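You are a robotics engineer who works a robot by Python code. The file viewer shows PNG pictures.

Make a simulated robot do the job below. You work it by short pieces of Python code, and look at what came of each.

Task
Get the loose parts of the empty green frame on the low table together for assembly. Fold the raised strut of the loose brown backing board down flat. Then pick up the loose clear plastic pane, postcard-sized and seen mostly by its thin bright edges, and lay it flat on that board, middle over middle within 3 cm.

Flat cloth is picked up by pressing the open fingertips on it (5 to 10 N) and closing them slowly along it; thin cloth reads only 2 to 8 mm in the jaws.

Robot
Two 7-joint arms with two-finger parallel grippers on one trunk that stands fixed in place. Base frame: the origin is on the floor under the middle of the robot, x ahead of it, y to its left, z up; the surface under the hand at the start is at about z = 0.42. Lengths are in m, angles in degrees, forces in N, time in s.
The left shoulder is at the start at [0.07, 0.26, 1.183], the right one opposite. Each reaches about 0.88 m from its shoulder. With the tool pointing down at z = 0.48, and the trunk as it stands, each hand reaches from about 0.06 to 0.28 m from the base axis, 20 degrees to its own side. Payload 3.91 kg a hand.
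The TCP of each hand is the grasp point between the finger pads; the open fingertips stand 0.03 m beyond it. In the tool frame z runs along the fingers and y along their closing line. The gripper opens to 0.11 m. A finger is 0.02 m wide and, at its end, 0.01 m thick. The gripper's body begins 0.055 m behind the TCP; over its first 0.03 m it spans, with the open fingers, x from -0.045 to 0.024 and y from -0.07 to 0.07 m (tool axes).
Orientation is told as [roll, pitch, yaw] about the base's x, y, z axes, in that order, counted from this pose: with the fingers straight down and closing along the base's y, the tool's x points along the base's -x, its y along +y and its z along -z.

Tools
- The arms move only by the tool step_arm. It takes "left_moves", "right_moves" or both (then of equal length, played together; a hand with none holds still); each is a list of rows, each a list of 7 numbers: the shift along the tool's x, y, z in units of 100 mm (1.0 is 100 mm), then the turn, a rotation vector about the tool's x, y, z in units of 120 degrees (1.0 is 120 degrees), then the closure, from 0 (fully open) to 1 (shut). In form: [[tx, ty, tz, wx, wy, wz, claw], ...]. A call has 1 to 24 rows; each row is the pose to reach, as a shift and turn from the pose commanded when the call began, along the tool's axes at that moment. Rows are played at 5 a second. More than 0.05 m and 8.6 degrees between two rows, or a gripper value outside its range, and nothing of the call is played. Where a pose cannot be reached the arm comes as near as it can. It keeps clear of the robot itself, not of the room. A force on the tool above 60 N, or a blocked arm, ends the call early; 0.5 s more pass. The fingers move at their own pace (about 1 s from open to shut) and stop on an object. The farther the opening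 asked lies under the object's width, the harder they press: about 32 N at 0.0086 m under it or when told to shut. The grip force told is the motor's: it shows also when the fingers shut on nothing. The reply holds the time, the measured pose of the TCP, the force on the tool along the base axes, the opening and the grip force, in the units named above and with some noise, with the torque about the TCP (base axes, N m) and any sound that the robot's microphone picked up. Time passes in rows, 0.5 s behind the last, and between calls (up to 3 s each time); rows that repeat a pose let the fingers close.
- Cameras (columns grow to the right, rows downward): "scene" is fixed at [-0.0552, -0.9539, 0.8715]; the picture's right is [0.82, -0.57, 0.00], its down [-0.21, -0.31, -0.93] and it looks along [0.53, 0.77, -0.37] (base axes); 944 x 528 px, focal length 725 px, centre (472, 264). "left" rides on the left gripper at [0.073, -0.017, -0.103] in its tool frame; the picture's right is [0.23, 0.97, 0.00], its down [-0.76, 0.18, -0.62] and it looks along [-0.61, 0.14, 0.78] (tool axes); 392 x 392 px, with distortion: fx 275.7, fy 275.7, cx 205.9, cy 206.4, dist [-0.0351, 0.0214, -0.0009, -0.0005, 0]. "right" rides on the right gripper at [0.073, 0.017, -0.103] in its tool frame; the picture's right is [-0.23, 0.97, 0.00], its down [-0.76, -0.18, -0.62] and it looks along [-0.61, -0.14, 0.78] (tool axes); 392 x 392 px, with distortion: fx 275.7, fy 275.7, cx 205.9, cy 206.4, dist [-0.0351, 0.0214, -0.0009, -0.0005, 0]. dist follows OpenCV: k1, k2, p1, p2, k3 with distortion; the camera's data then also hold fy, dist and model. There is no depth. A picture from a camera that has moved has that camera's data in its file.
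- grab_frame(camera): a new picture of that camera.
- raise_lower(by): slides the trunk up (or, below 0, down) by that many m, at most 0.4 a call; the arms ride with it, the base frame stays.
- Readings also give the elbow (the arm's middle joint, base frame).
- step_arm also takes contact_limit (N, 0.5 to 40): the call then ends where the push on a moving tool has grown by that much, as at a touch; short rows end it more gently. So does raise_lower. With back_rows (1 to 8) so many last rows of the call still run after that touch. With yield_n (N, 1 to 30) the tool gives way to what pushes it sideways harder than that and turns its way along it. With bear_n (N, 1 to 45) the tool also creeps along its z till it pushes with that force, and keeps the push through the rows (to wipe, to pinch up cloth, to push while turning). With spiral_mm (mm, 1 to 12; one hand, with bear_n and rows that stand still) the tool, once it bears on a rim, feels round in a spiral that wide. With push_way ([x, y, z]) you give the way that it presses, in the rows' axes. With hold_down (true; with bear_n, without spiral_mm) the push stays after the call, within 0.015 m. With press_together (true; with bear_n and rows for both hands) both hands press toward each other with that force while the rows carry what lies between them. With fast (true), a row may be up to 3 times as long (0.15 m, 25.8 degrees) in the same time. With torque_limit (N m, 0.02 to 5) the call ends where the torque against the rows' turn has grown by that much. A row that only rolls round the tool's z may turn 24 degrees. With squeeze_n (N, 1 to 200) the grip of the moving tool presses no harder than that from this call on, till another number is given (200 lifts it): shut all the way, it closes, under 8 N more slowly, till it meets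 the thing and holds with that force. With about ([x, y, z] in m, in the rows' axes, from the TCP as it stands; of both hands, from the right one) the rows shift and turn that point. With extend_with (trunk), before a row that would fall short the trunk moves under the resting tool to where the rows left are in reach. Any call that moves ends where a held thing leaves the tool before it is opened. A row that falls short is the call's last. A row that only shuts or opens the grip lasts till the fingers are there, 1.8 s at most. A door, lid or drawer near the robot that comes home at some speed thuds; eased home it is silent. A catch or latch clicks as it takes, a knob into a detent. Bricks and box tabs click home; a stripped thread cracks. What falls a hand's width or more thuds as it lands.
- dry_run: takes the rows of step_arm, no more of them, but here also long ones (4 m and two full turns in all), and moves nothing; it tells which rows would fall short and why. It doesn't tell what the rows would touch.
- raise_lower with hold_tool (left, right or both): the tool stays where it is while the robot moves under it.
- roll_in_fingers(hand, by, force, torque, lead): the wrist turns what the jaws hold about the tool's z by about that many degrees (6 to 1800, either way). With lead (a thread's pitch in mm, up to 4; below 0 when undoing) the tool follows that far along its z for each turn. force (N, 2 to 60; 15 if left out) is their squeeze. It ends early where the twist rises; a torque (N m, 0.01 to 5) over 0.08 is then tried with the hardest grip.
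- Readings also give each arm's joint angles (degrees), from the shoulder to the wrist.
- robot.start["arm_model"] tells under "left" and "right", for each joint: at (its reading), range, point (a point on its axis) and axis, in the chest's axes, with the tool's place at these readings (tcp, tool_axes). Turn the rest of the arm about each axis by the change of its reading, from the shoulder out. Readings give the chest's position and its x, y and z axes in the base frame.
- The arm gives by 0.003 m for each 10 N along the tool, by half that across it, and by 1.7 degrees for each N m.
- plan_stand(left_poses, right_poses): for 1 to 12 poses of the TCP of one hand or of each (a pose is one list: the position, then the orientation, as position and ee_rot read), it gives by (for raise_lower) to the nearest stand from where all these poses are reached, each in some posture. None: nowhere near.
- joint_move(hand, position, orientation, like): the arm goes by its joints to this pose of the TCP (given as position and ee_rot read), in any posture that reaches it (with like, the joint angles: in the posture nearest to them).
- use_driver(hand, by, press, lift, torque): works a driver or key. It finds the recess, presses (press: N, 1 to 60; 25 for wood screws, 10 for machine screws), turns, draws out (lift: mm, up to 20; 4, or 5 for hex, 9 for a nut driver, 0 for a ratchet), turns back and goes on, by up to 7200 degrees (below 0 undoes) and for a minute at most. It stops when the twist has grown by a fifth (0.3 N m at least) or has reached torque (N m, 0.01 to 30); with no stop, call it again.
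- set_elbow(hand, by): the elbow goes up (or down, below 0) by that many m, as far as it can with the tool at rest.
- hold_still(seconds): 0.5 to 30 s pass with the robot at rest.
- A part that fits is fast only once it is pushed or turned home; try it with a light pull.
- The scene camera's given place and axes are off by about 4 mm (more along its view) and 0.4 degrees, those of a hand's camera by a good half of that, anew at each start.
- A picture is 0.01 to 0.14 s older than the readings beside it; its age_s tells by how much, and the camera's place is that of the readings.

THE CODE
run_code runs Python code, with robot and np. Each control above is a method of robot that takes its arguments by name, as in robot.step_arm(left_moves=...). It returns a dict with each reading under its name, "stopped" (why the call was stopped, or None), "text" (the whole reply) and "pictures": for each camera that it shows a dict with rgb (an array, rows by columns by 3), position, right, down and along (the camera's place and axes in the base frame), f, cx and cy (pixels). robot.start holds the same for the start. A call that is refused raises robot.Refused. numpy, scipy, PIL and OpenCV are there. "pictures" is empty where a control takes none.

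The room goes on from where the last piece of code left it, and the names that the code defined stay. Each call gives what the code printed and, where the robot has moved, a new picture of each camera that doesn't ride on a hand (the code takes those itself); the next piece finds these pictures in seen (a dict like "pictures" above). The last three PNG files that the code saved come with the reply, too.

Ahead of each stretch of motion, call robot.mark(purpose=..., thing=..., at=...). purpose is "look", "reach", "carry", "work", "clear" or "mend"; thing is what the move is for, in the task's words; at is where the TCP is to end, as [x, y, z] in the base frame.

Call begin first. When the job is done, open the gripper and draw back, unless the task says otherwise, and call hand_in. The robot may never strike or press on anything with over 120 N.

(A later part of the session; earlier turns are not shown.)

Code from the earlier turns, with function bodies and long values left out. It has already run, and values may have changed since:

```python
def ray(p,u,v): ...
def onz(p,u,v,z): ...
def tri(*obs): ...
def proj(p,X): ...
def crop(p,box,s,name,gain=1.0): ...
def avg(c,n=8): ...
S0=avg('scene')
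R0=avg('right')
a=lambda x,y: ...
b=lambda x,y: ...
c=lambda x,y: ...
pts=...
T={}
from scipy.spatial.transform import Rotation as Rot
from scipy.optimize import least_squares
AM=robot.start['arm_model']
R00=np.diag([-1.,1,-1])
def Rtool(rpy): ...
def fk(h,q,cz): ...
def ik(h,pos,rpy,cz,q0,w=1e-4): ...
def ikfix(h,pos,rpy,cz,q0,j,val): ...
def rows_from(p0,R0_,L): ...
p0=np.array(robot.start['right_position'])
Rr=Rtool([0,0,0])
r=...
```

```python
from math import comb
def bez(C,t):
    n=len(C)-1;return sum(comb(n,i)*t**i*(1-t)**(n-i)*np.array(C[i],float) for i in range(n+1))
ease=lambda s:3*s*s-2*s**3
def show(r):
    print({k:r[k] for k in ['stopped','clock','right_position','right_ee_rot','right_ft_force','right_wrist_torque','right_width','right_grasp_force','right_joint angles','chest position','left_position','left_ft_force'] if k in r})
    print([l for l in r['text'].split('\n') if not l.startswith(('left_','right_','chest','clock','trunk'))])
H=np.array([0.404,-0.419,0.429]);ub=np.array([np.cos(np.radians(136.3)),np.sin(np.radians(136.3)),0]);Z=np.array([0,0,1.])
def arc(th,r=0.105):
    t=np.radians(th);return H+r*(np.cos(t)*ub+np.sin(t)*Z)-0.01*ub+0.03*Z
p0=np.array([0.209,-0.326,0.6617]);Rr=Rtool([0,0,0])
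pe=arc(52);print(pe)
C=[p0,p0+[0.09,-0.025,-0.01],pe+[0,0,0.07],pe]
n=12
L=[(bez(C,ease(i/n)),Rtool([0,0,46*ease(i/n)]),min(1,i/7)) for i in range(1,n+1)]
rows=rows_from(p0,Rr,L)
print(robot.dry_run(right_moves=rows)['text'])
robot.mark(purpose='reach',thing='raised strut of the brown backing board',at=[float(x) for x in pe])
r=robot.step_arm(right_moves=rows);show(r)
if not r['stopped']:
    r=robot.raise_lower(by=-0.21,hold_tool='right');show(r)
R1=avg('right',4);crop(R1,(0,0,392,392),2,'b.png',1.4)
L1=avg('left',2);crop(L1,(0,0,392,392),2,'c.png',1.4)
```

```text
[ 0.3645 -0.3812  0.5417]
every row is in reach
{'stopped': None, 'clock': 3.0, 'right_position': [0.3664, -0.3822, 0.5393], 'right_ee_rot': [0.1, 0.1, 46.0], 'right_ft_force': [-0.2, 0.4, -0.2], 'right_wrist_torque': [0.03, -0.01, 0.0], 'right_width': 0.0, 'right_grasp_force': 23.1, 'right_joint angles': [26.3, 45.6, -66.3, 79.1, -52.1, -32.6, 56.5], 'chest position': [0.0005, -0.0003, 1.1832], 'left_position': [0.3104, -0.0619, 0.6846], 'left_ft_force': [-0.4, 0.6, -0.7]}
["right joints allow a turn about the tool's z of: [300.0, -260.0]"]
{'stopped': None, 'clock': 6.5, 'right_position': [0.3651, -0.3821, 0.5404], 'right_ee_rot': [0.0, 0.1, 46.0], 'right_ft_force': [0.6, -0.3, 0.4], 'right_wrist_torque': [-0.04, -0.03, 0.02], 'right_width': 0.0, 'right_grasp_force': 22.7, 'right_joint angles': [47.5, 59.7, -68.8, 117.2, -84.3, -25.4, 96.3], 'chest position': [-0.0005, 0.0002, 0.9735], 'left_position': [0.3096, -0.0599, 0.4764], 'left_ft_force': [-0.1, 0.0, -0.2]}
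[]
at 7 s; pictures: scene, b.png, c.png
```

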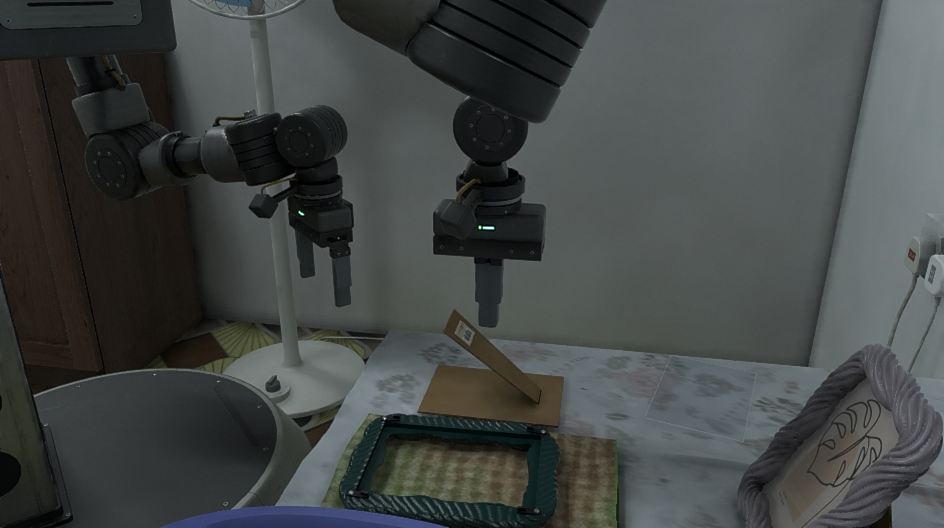

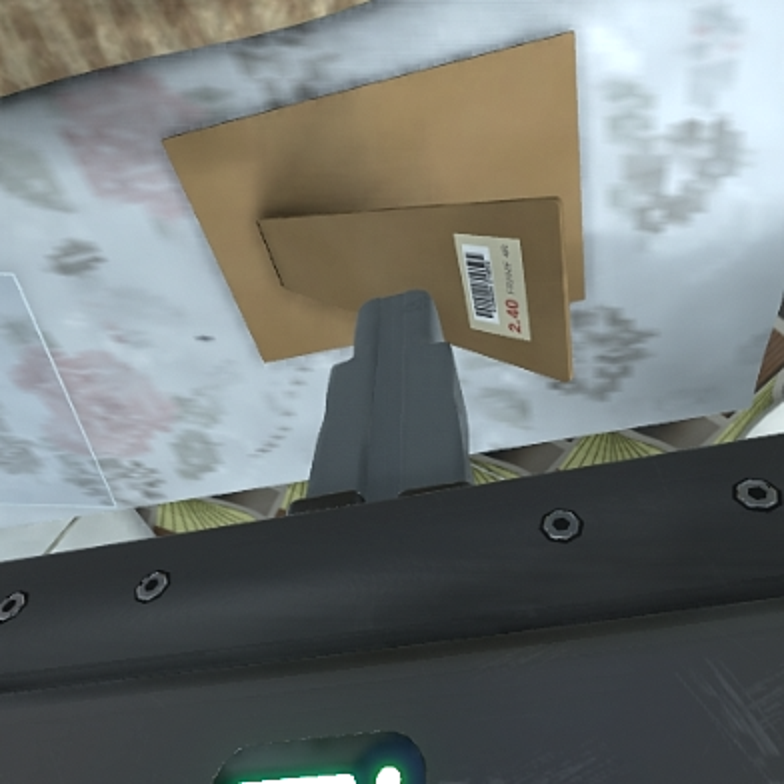

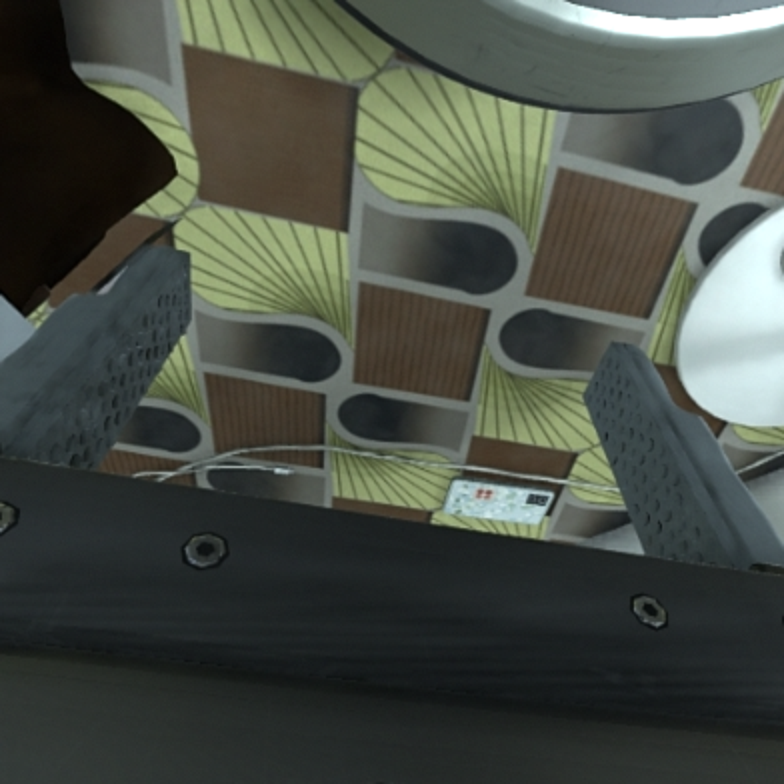

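```python
d=lambda x,y:(R1,x/2,y/2)
add={'NL':d(574,32),'NR':d(163,140),'FR':d(265,362),'FL':d(584,299),'tipN':d(557,198),'tipF':d(570,381),'hingeN':d(259,221)}
for k,v in pts.items():
    T[k],e=tri(*v,add[k]);print(k,T[k],e,'hand only',tri(v[1],add[k]))
print('hingeF',tri(a(1128,762),d(282,285)))
print('pane c0',tri(c(203,660),(R0,843/6,200+310/6),d(14,274)))
print('pane c1',tri(c(410,165),d(116,507)))
print('speck',tri((S0,380+815/4,280+436/4),b(405,911),d(204,338)))
print(R1['position'],proj(S0,np.array(r['right_position'])-[0,0,0.03]))
```

```text
NL [ 0.2807 -0.3669  0.4257] [0.0044, 0.0012, 0.0051] hand only (array([ 0.2839, -0.3681,  0.4161]), [0.0005, 0.0005])
FL [ 0.3501 -0.2971  0.4277] [0.0039, 0.0019, 0.005] hand only (array([ 0.3554, -0.2957,  0.4173]), [0.0008, 0.0008])
FR [ 0.4568 -0.4013  0.4276] [0.0008, 0.0016, 0.002] hand only (array([ 0.4644, -0.4023,  0.4183]), [0.0002, 0.0002])
NR [ 0.3874 -0.4716  0.4267] [0.0009, 0.0018, 0.0023] hand only (array([ 0.394 , -0.4758,  0.4153]), [0.0004, 0.0004])
tipN [ 0.3142 -0.3682  0.5135] [0.0043, 0.0019, 0.0054] hand only (array([ 0.3187, -0.369 ,  0.5044]), [0.0002, 0.0002])
tipF [ 0.3515 -0.3311  0.515 ] [0.0037, 0.0022, 0.0046] hand only (array([ 0.3566, -0.3303,  0.507 ]), [0.0005, 0.0005])
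hingeN [ 0.3949 -0.4298  0.4292] [0.0012, 0.0018, 0.0027] hand only (array([ 0.4019, -0.4323,  0.418 ]), [0.0004, 0.0004])
hingeF (array([ 0.4139, -0.4122,  0.4318]), [0.0017, 0.0017])
pane c0 (array([ 0.4765, -0.5105,  0.424 ]), [0.0009, 0.0015, 0.0007])
pane c1 (array([ 0.602 , -0.4362,  0.4264]), [0.0011, 0.0011])
speck (array([ 0.4615, -0.4302,  0.4244]), [0.0007, 0.002, 0.0019])
[ 0.3026 -0.4219  0.6428] [[492.8207 328.8297]]
at 7 s; pictures: none, as the robot has not moved
```

```python
H=np.array([0.408,-0.422,0.423])
p0=np.array([0.3648,-0.3817,0.541]);Rr=Rtool([0,0,46])
ths=[50,47,43.5,40,36.5,33,29.5,26,22.5,19,15.5,12.5,10,8,6.5,5.3,4.3,3.4,2.5,1.6,0.7,-0.2,-1.1,-2]
L=[(arc(t,0.106),Rr,1) for t in ths]
print(L[0][0],L[-1][0])
robot.mark(purpose='work',thing='raised strut of the brown backing board',at=[float(x) for x in arc(0,0.106)])
r=robot.step_arm(right_moves=rows_from(p0,Rr,L),contact_limit=7);show(r)
R2=avg('right',4);crop(R2,(0,0,392,392),2,'b.png',1.4)
S2=avg('scene',4);crop(S2,(400,295,580,435),6,'a.png',1.6)
```

```text
[ 0.366  -0.3818  0.5342] [ 0.3386 -0.3557  0.4493]
{'stopped': "stopped in row 23 (right hand): the force on the tool changed by as much as was asked; the commanded pose now lies on the row's line, as far along as the tool got", 'clock': 12.3, 'right_position': [0.3394, -0.3559, 0.4554], 'right_ee_rot': [0.1, 0.1, 46.0], 'right_ft_force': [-0.3, -0.5, 2.4], 'right_wrist_torque': [0.03, -0.01, 0.0], 'right_width': 0.0, 'right_grasp_force': 22.9, 'right_joint angles': [46.0, 55.7, -85.6, 110.1, -65.4, -33.0, 90.1], 'chest position': [-0.0005, 0.0001, 0.9724], 'left_position': [0.3099, -0.0615, 0.4744], 'left_ft_force': [0.2, 0.0, 0.1]}
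["right joints allow a turn about the tool's z of: [80.0, -270.0]", "stopped in row 23 (right hand): the force on the tool changed by as much as was asked; the commanded pose now lies on the row's line, as far along as the tool got"]
at 12 s; pictures: scene, b.png, a.png
```

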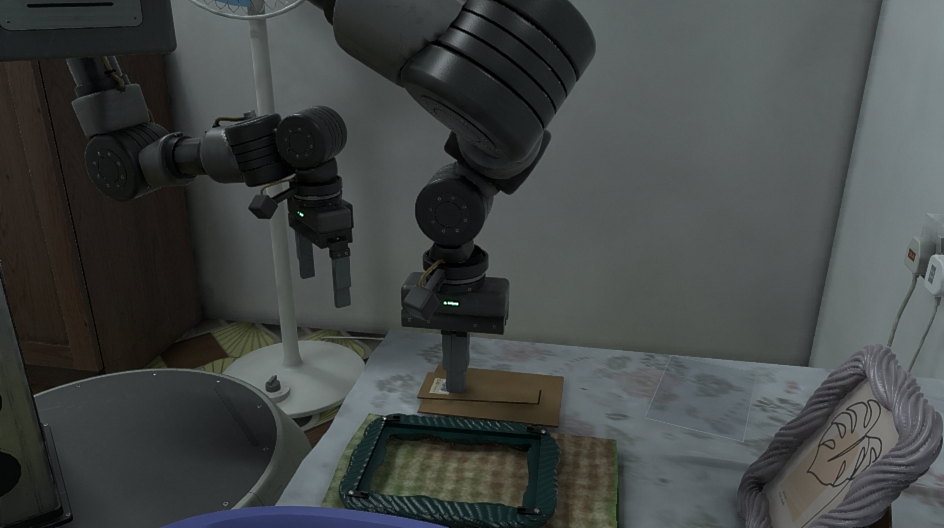

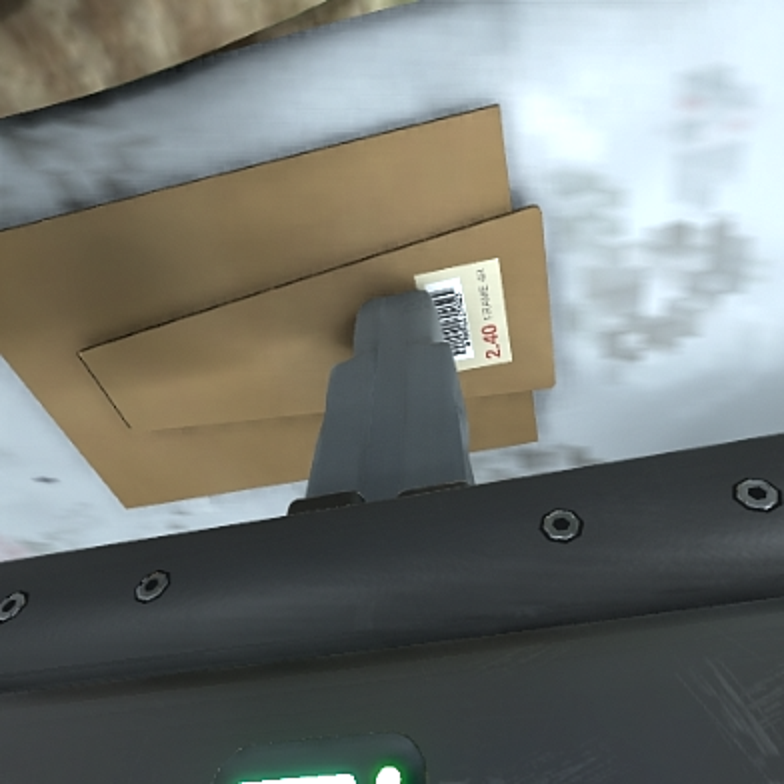

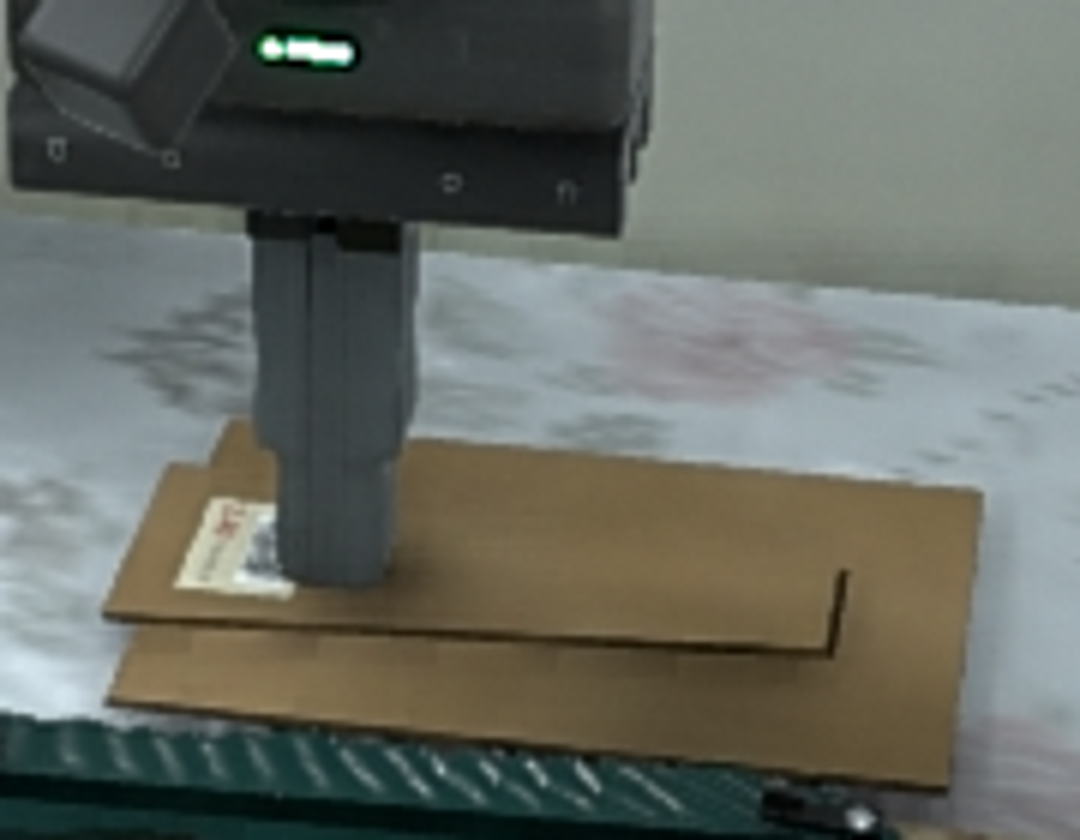

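```python
e2=lambda x,y:(R2,x/2,y/2)
s2=lambda x,y:(S0,400+x/6,295+y/6)
OB={k:list(v)+[add[k]] for k,v in pts.items()}
OB['NL'].append(e2(499,105));OB['FL'].append(e2(537,441));OB['FR'].append(e2(127,507));OB['hingeN'].append(e2(80,352))
OB['c0']=[c(203,660),(R0,843/6,200+310/6),d(14,274)]
OB['c1']=[c(410,165),d(116,507)]
OB['speck']=[(S0,380+815/4,280+436/4),b(405,911),d(204,338),e2(45,480)]
OB['ftN']=[s2(103,610),e2(540,206)];OB['ftF']=[s2(169,464),e2(555,387)]
def corr(p,x):
    q=dict(p);Rc=np.stack([p['right'],p['down'],p['along']],1)
    q['position']=p['position']+Rc@x[:3];Rn=Rc@Rot.from_rotvec(x[3:]).as_matrix()
    q['right'],q['down'],q['along']=Rn.T;return q
def BA(OB,zpri={}):
    keys=list(OB);X0=np.array([tri(*OB[k])[0] for k in keys])
    views=[]
    for k in keys:
        for p,_,_ in OB[k]:
            if 'dist' in p and not any(p is v for v in views): views.append(p)
    nv=len(views)
    def f(x):
        xs,xh=x[:6],x[6:12];xv=x[12:12+6*nv].reshape(-1,6);X=x[12+6*nv:].reshape(-1,3)
        res=list(xs/[.003,.003,.006,.005,.005,.005])+list(xh/[.002,.002,.003,.003,.003,.003])+list((xv/[.0005,.0005,.0005,.001,.001,.001]).ravel())
        cv=[corr(v,xh+xv[i]) for i,v in enumerate(views)];cs=corr(S0,xs)
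        for k,Xk in zip(keys,X):
            for p,u,v in OB[k]:
                q=cv[[i for i,w in enumerate(views) if w is p][0]] if 'dist' in p else cs
                res+=list((proj(q,Xk)[0]-[u,v])/0.6)
            if k in zpri: res.append((Xk[2]-zpri[k])/0.001)
        return np.array(res)
    s=least_squares(f,np.r_[np.zeros(12+6*nv),X0.ravel()],x_scale=1e-3)
    return s.x[:6],s.x[6:12],dict(zip(keys,s.x[12+6*nv:].reshape(-1,3))),np.sqrt(np.mean(s.fun**2))
xs,xh,X,rms=BA(OB);print(xs,xh,rms)
for k in X:print(k,X[k])
Sc=corr(S0,xs)
pc=np.array([onz(Sc,*c(*q)[1:],X['c0'][2]) for q in [(203,660),(410,165),(1094,303),(986,853)]]);print(pc,pc.mean(0))
for i in range(4):
    dd=pc[(i+1)%4]-pc[i];print(np.linalg.norm(dd),np.degrees(np.arctan2(dd[1],dd[0])))
print('purple top ray',[onz(Sc,872,347,z) for z in (0.55,0.58,0.61,0.64)],[onz(Sc,742,490,z) for z in (0.43,0.46)])
```

```text
[ 0.0027  0.0031  0.0053 -0.0025  0.0031 -0.0025] [ 0.0021  0.0017 -0.0012  0.0004 -0.0004  0.0012] 0.3871023777856955
NL [ 0.2835 -0.3662  0.4211]
FL [ 0.3547 -0.2942  0.422 ]
FR [ 0.464  -0.4003  0.4206]
NR [ 0.392  -0.4726  0.4212]
tipN [ 0.3178 -0.3673  0.509 ]
tipF [ 0.356  -0.3287  0.5106]
hingeN [ 0.4001 -0.4299  0.4231]
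c0 [ 0.4821 -0.5121  0.4191]
c1 [ 0.6124 -0.4349  0.4189]
speck [ 0.4687 -0.4299  0.4182]
ftN [ 0.295  -0.3453  0.4251]
ftF [ 0.3341 -0.305   0.4236]
[[ 0.4827 -0.5119  0.4191]
 [ 0.6118 -0.4352  0.4191]
 [ 0.6642 -0.5219  0.4191]
 [ 0.5333 -0.599   0.4191]] [ 0.573  -0.517   0.4191]
0.15026094288559275 30.707419454265548
0.10130088781701535 -58.859263102471765
0.15197863046686585 -149.5229024489558
0.10069154216554091 120.16664237259141
purple top ray [array([ 0.5821, -0.6787,  0.55  ]), array([ 0.5221, -0.7046,  0.58  ]), array([ 0.4622, -0.7305,  0.61  ]), array([ 0.4022, -0.7565,  0.64  ])] [array([ 0.4557, -0.6527,  0.43  ]), array([ 0.4209, -0.6733,  0.46  ])]
at 12 s; pictures: none, as the robot has not moved
```

```python
p0=np.array([0.3392,-0.3559,0.455]);Rr=Rtool([0,0,46])
pe=np.array([0.573,-0.517,0.475])
C=[p0,p0+[0,0,0.075],pe+[-0.03,0.02,0.045],pe]
n=14
L=[(bez(C,ease(i/n)),Rtool([0,0,46+(30.6-46)*ease(i/n)]),float(np.clip(1-(i-3)/7,0,1))) for i in range(1,n+1)]
rows=rows_from(p0,Rr,L)
t=robot.dry_run(right_moves=rows+rows_from(p0,Rr,[([0.573,-0.517,0.446],Rtool([0,0,30.6]),0)]))['text'];print(t)
if 'every row' in t:
    robot.mark(purpose='reach',thing='clear plastic pane',at=[0.573,-0.517,0.449])
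    r=robot.step_arm(right_moves=rows);show(r)
    R3=avg('right',6);crop(R3,(0,0,392,300),3,'b.png',1.3)
    S3=avg('scene',4);crop(S3,(400,280,800,460),4,'a.png',1.6)
```

```text
every row is in reach
{'stopped': None, 'clock': 15.4, 'right_position': [0.5736, -0.5172, 0.4766], 'right_ee_rot': [0.1, 0.2, 30.9], 'right_ft_force': [-1.2, -0.4, -0.5], 'right_wrist_torque': [-0.02, -0.01, -0.04], 'right_width': 0.1095, 'right_grasp_force': 0.0, 'right_joint angles': [65.0, 34.3, -86.8, 25.2, -66.8, 1.2, 49.7], 'chest position': [0.0006, -0.0001, 0.9724], 'left_position': [0.3103, -0.0615, 0.4743], 'left_ft_force': [-0.8, 0.1, 0.4]}
["right joints allow a turn about the tool's z of: [360.0, -260.0]"]
at 15 s; pictures: scene, b.png, a.png
```

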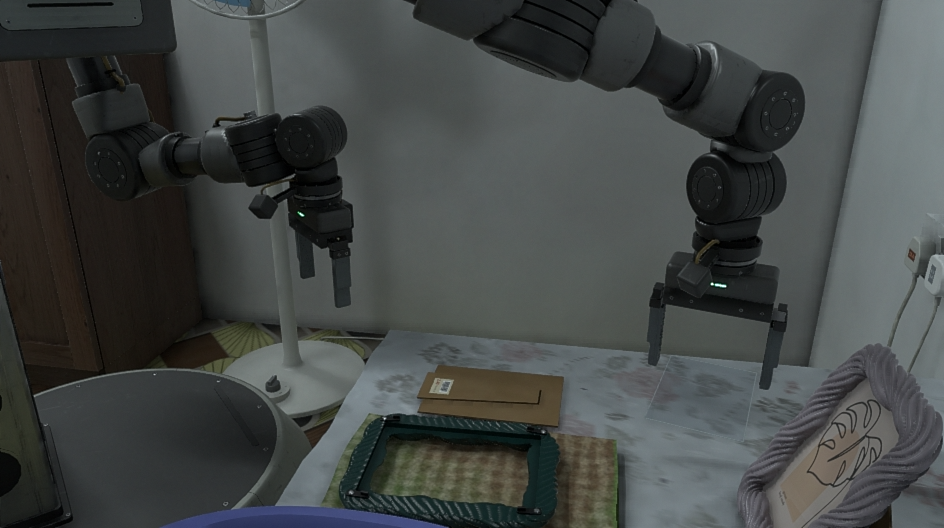

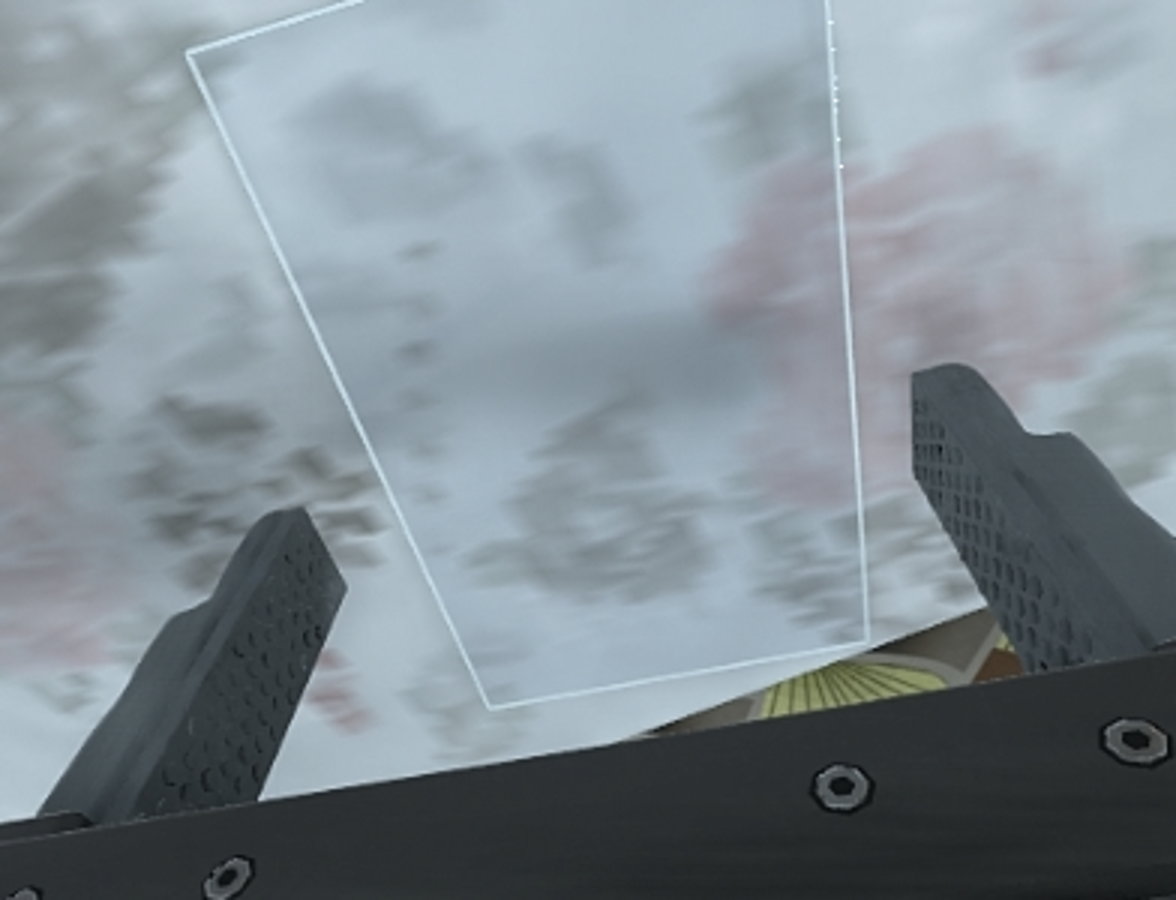

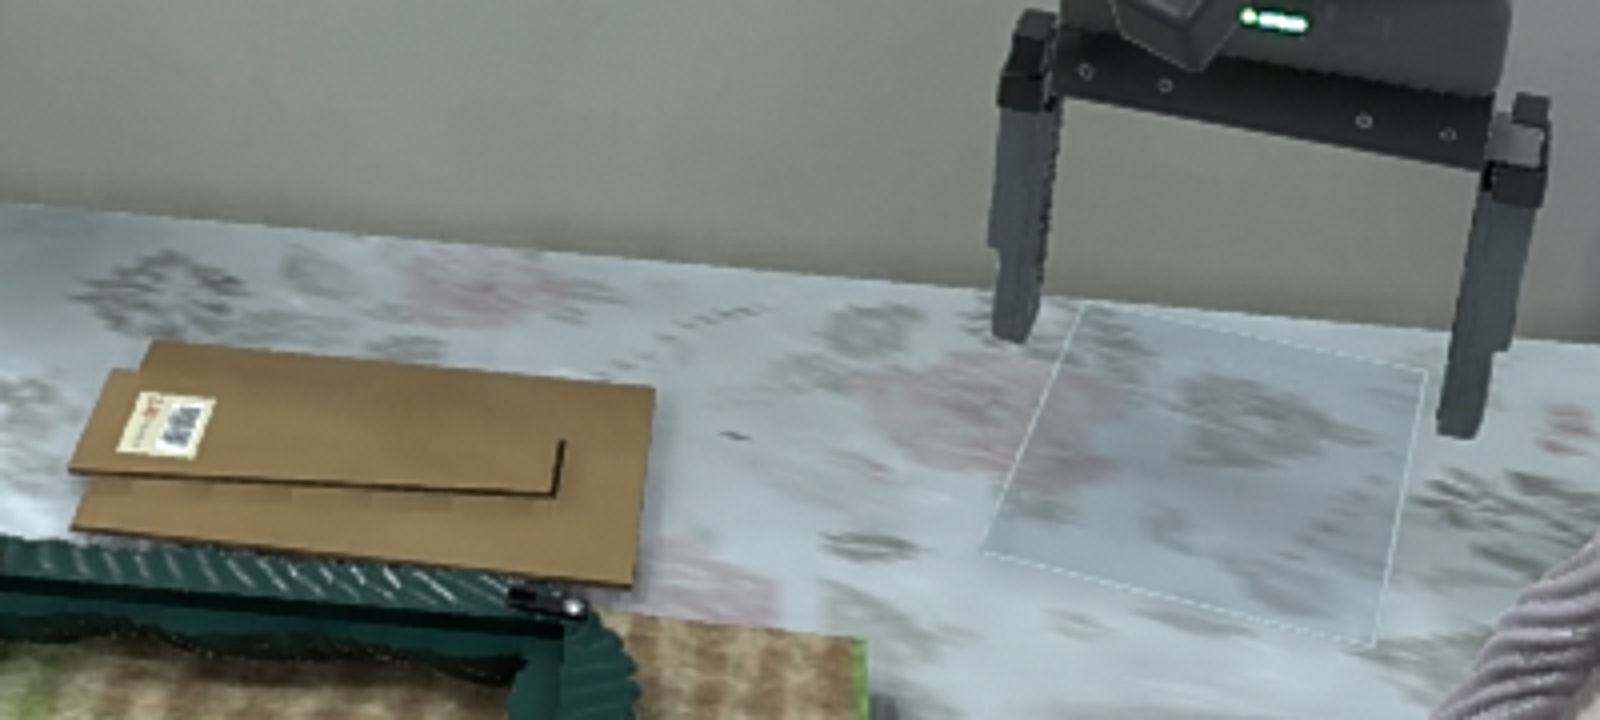

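```python
g=lambda x,y:(R3,x/3,y/3)
OB['c1'].append(g(867,642));OB['c2']=[c(1094,303),g(490,709)];OB['c3']=[c(986,853),g(188,53)]
xs,xh,X,rms=BA(OB);print(xs,xh,rms)
for k in X:print(k,X[k])
Rc=corr(R3,xh)
pt=np.array(r['right_position']);Rt=Rtool(r['right_ee_rot'])
zt=X['c1'][2]
for q in [(867,642),(490,709),(188,53),(828,2)]:
    w=onz(Rc,q[0]/3,q[1]/3,zt);print('pane',w,Rt.T@(w-pt))
for q in [(303,507),(347,588),(912,373),(913,475)]:
    w=onz(Rc,q[0]/3,q[1]/3,pt[2]-0.03);print('finger',w,Rt.T@(w-pt))
crop(R3,(270,100,360,190),10,'b.png',1.5)
```

```text
[ 0.0029  0.0029  0.0035 -0.0031  0.003  -0.0016] [ 0.0022  0.0014 -0.0013  0.0005 -0.0009  0.0025] 0.37602636820471597
NL [ 0.2832 -0.3662  0.4206]
FL [ 0.3546 -0.2942  0.4215]
FR [ 0.464  -0.4006  0.42  ]
NR [ 0.3918 -0.473   0.4206]
tipN [ 0.3176 -0.3674  0.5087]
tipF [ 0.3559 -0.3288  0.5102]
hingeN [ 0.4    -0.4303  0.4225]
c0 [ 0.4821 -0.5127  0.4185]
c1 [ 0.6122 -0.4356  0.4183]
speck [ 0.4686 -0.4303  0.4176]
ftN [ 0.2947 -0.3453  0.4245]
ftF [ 0.3341 -0.3048  0.423 ]
c2 [ 0.6645 -0.5225  0.4181]
c3 [ 0.533  -0.6002  0.4189]
pane [ 0.612  -0.4359  0.4183] [-0.0749  0.0499  0.0581]
pane [ 0.664  -0.5226  0.4183] [-0.075  -0.0512  0.0579]
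pane [ 0.5331 -0.6006  0.4183] [ 0.0774 -0.0509  0.0584]
pane [ 0.4959 -0.5044  0.4183] [0.0599 0.0508 0.0586]
finger [ 0.5949 -0.5693  0.4466] [ 0.0084 -0.0557  0.0299]
finger [ 0.6113 -0.5595  0.4466] [-0.0108 -0.0557  0.0299]
finger [ 0.5381 -0.4744  0.4466] [0.0084 0.0549 0.0301]
finger [ 0.555  -0.4645  0.4466] [-0.0112  0.0547  0.0301]
at 15 s; pictures: b.png
```

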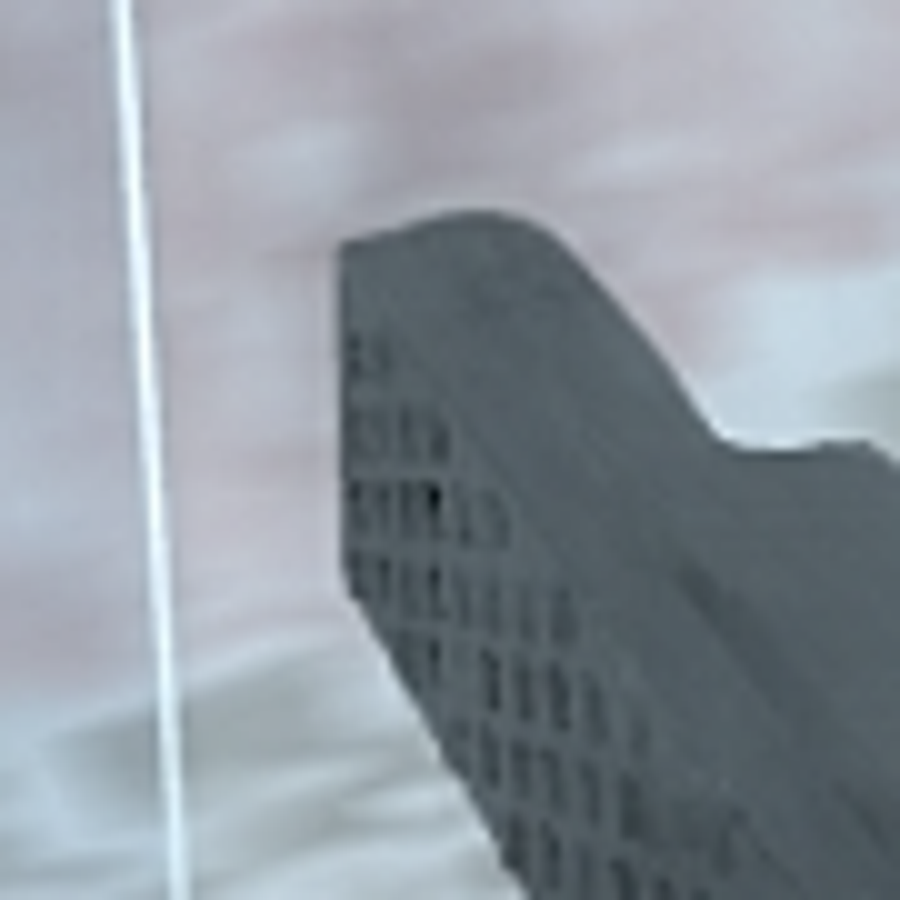

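```python
p0=np.array([0.573,-0.517,0.475]);Rr=Rtool([0,0,30.6])
zs=[0.472,0.4675,0.463,0.459,0.456,0.4535,0.4517,0.4503,0.449,0.448,0.447,0.446,0.445,0.444,0.443,0.442]
tg=np.array([0.5720,-0.5177])
L=[(np.r_[p0[:2]+(tg-p0[:2])*min(1,(i+1)/4),z],Rr,0) for i,z in enumerate(zs)]
robot.mark(purpose='reach',thing='clear plastic pane',at=[0.572,-0.5177,0.448])
r=robot.step_arm(right_moves=rows_from(p0,Rr,L),contact_limit=5);show(r)
R4=avg('right',6);crop(R4,(0,0,392,300),3,'b.png',1.3)
S4=avg('scene',4);crop(S4,(620,335,780,455),6,'a.png',1.6)
```

```text
{'stopped': "stopped in row 12 (right hand): the force on the tool changed by as much as was asked; the commanded pose now lies on the row's line, as far along as the tool got", 'clock': 18.2, 'right_position': [0.573, -0.5179, 0.4497], 'right_ee_rot': [0.0, 0.2, 30.9], 'right_ft_force': [1.2, -1.0, 0.4], 'right_wrist_torque': [0.03, 0.02, -0.03], 'right_width': 0.1095, 'right_grasp_force': 0.1, 'right_joint angles': [64.6, 28.6, -104.2, 16.7, -59.8, 17.0, 54.9], 'chest position': [0.0002, -0.0004, 0.9725], 'left_position': [0.3101, -0.0616, 0.4743], 'left_ft_force': [-0.4, 0.8, 0.0]}
["right joints allow a turn about the tool's z of: [120.0, -260.0]", "stopped in row 12 (right hand): the force on the tool changed by as much as was asked; the commanded pose now lies on the row's line, as far along as the tool got"]
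at 18 s; pictures: scene, b.png, a.png
```

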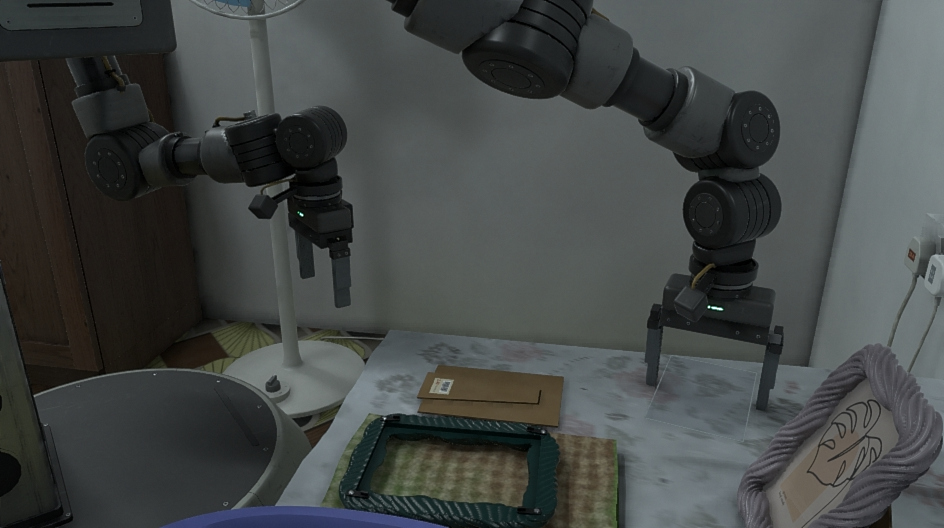

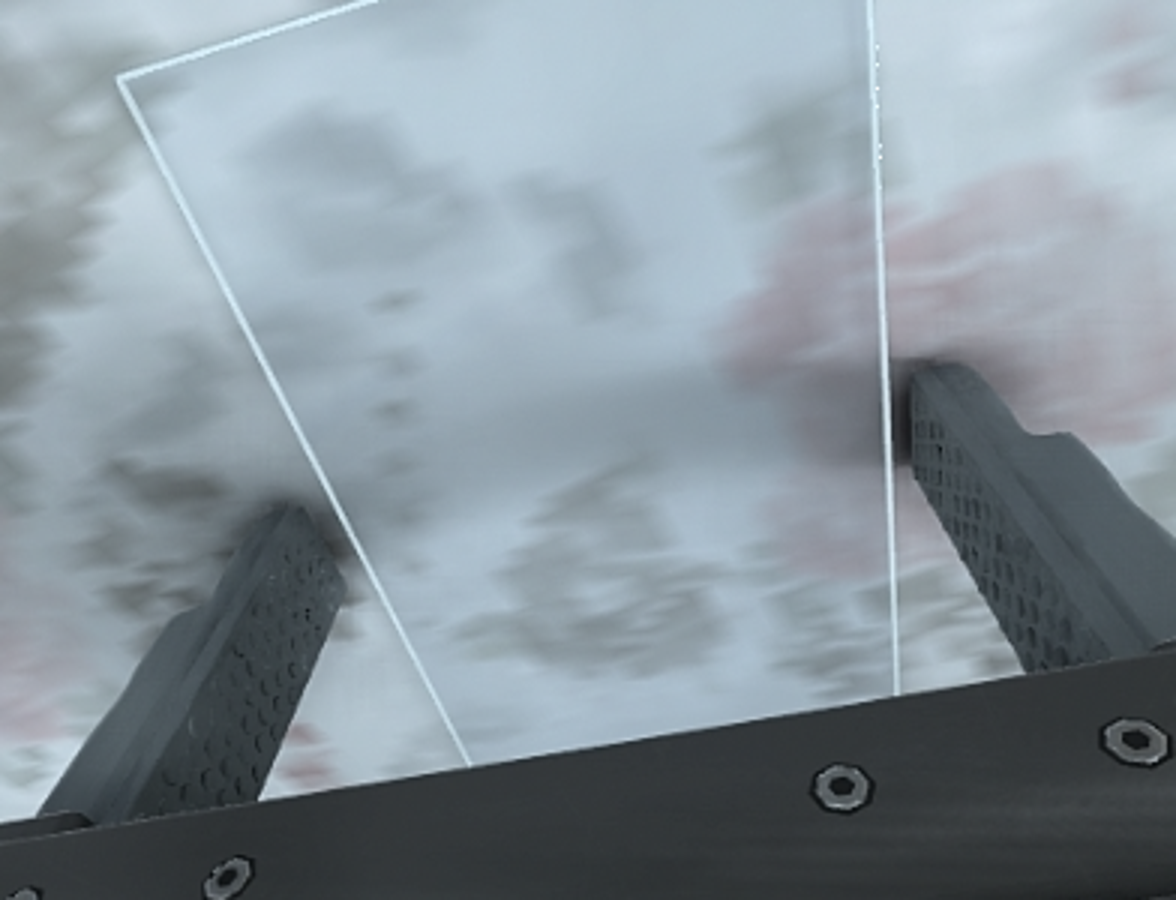

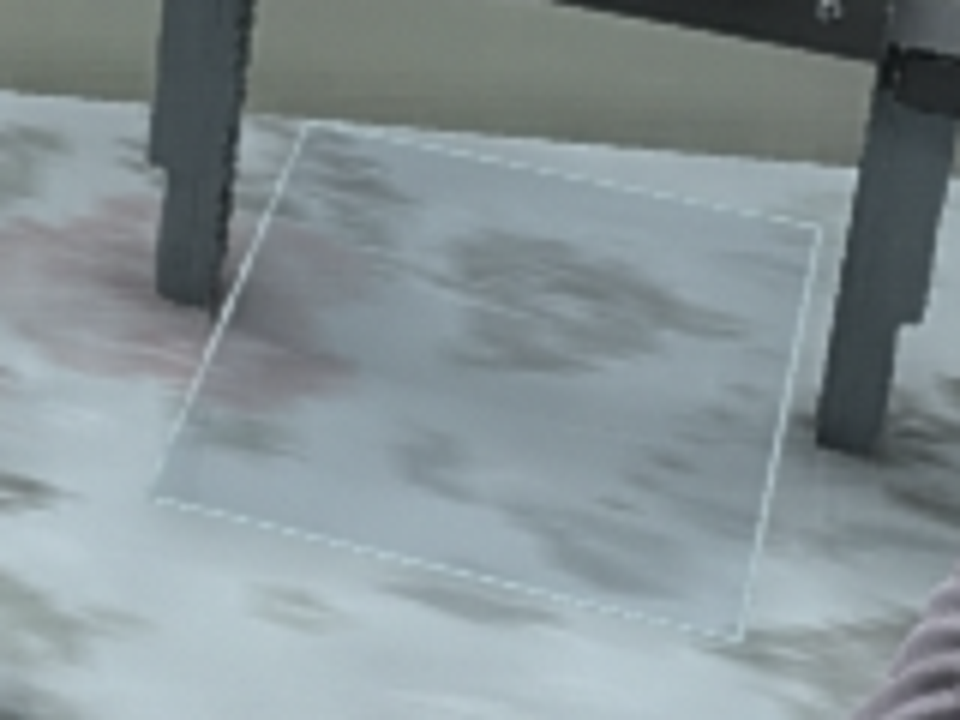

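```python
robot.mark(purpose='reach',thing='clear plastic pane',at=[0.573,-0.518,0.449])
rows=[[0,0,0,0,0,0,cl] for cl in [0,0,0,0.04,0.08,0.12,0.17]]
r=robot.step_arm(right_moves=rows,bear_n=5,squeeze_n=12);show(r)
R5=avg('right',6);crop(R5,(0,0,392,300),3,'b.png',1.3)
S5=avg('scene',4);crop(S5,(620,335,780,455),6,'a.png',1.6)
```

```text
{'stopped': None, 'clock': 20.5, 'right_position': [0.5734, -0.516, 0.4502], 'right_ee_rot': [0.0, 0.0, 30.7], 'right_ft_force': [-2.6, 2.2, 4.6], 'right_wrist_torque': [-0.12, -0.08, -0.04], 'right_width': 0.1012, 'right_grasp_force': 10.9, 'right_joint angles': [64.5, 28.5, -104.2, 16.6, -59.7, 17.2, 54.9], 'chest position': [-0.0006, 0.0009, 0.9737], 'left_position': [0.31, -0.0615, 0.4745], 'left_ft_force': [0.6, -0.8, -0.1]}
["right joints allow a turn about the tool's z of: [120.0, -260.0]"]
at 21 s; pictures: scene, b.png, a.png
```

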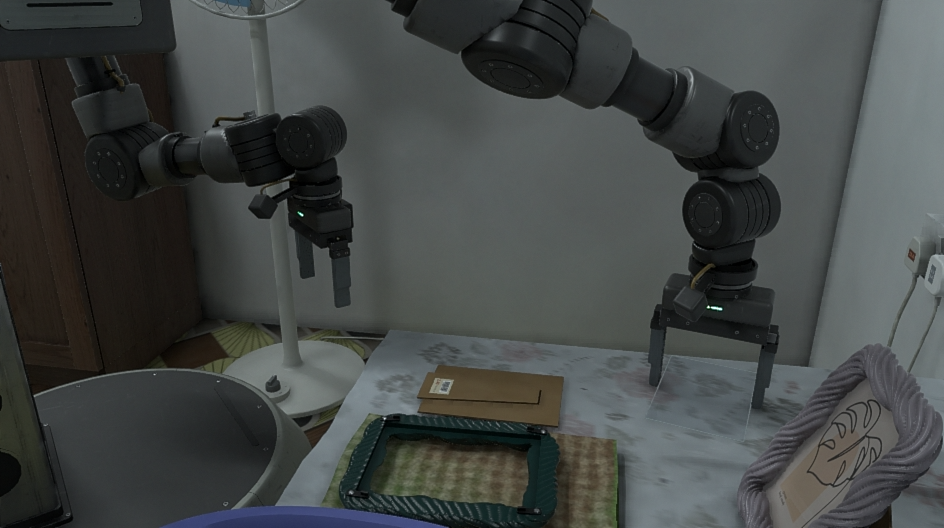

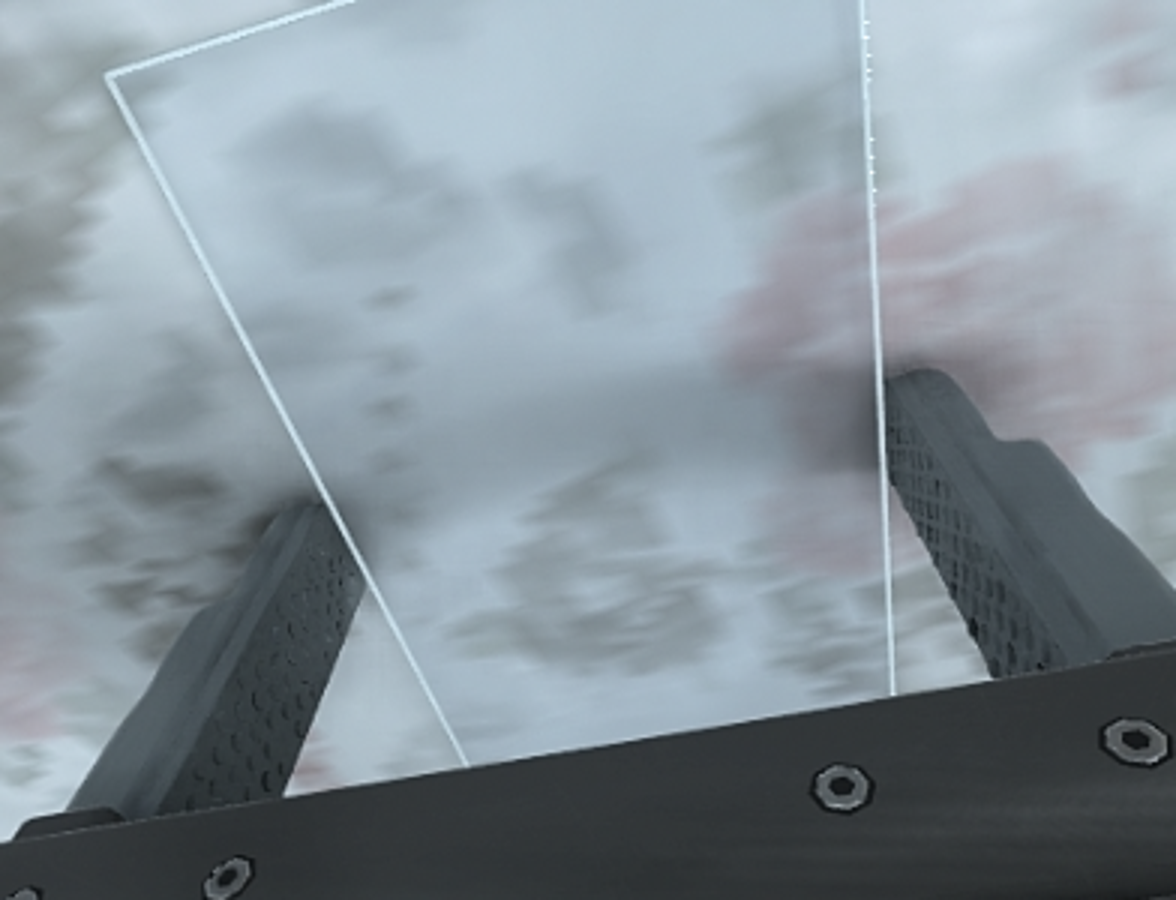

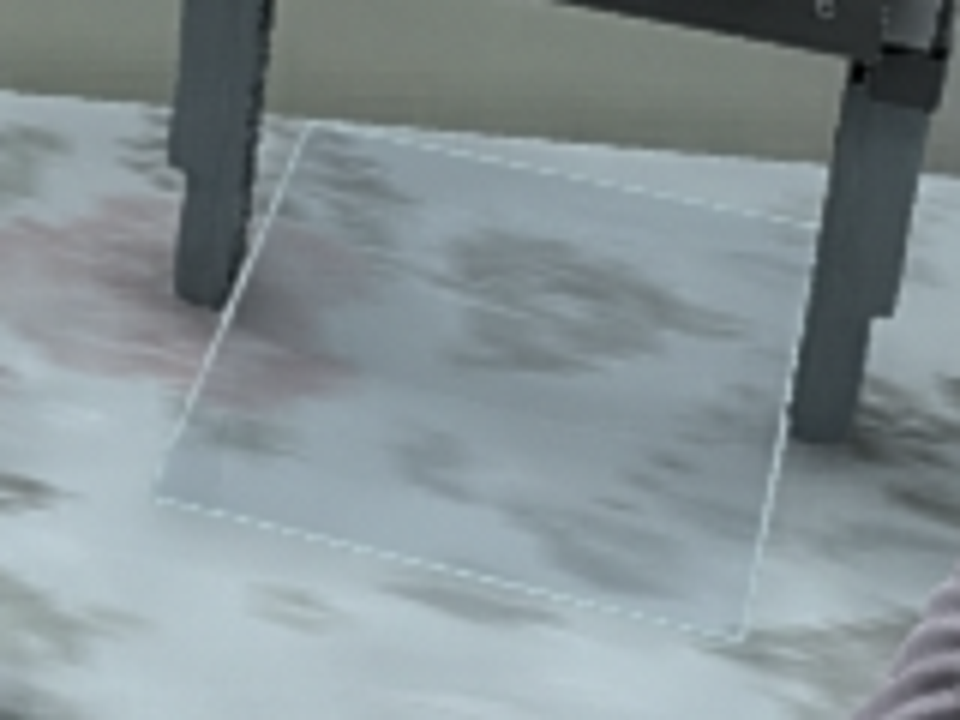

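```python
p0=np.array([0.5725,-0.5172,0.448]);Rr=Rtool([0,0,30.6])
bc=np.mean([X[k] for k in ['NL','FL','FR','NR']],0);dv=(X['NR']+X['FR']-X['NL']-X['FL']);byaw=np.degrees(np.arctan2(dv[1],dv[0]));print(bc,byaw)
pe=np.array([bc[0],bc[1],0.468])
C=[p0,p0+[0,0,0.04],p0+[-0.02,0.015,0.06],pe+[0.02,-0.01,0.03],pe+[0,0,0.02],pe]
n=24
L=[]
for i in range(1,n+1):
    s=i/n;t=0.5*s+0.5*ease(s)
    L.append((bez(C,t),Rtool([0,0,30.6+(byaw-30.6)*ease(np.clip((s-0.12)/0.8,0,1))]),0.17))
rows=rows_from(p0,Rr,L)
print(np.array([l[0] for l in L[:5]]))
t=robot.dry_run(right_moves=rows)['text'];print(t)
if 'every row' in t:
    robot.mark(purpose='carry',thing='clear plastic pane',at=[float(bc[0]),float(bc[1]),0.455])
    r=robot.step_arm(right_moves=rows);show(r)
    R6=avg('right',6);crop(R6,(0,0,392,300),3,'b.png',1.3)
    S6=avg('scene',4);crop(S6,(400,280,800,460),4,'a.png',1.6)
```

```text
[ 0.3734 -0.3835  0.4207] -44.3704101937048
[[ 0.5724 -0.5171  0.4526]
 [ 0.5718 -0.5167  0.4578]
 [ 0.5705 -0.5157  0.4633]
 [ 0.5679 -0.5139  0.469 ]
 [ 0.5637 -0.5109  0.4746]]
every row is in reach
{'stopped': None, 'clock': 25.7, 'right_position': [0.3715, -0.3823, 0.468], 'right_ee_rot': [0.1, -0.3, -44.0], 'right_ft_force': [0.3, -0.4, -0.8], 'right_wrist_torque': [-0.02, 0.01, 0.02], 'right_width': 0.1012, 'right_grasp_force': 11.1, 'right_joint angles': [36.4, 55.3, -64.1, 104.1, -75.2, -32.0, 171.8], 'chest position': [-0.0002, 0.0007, 0.9742], 'left_position': [0.3102, -0.0617, 0.4745], 'left_ft_force': [-0.1, 0.7, -0.1]}
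["right joints allow a turn about the tool's z of: [0.0, -350.0]"]
at 26 s; pictures: scene, b.png, a.png
```

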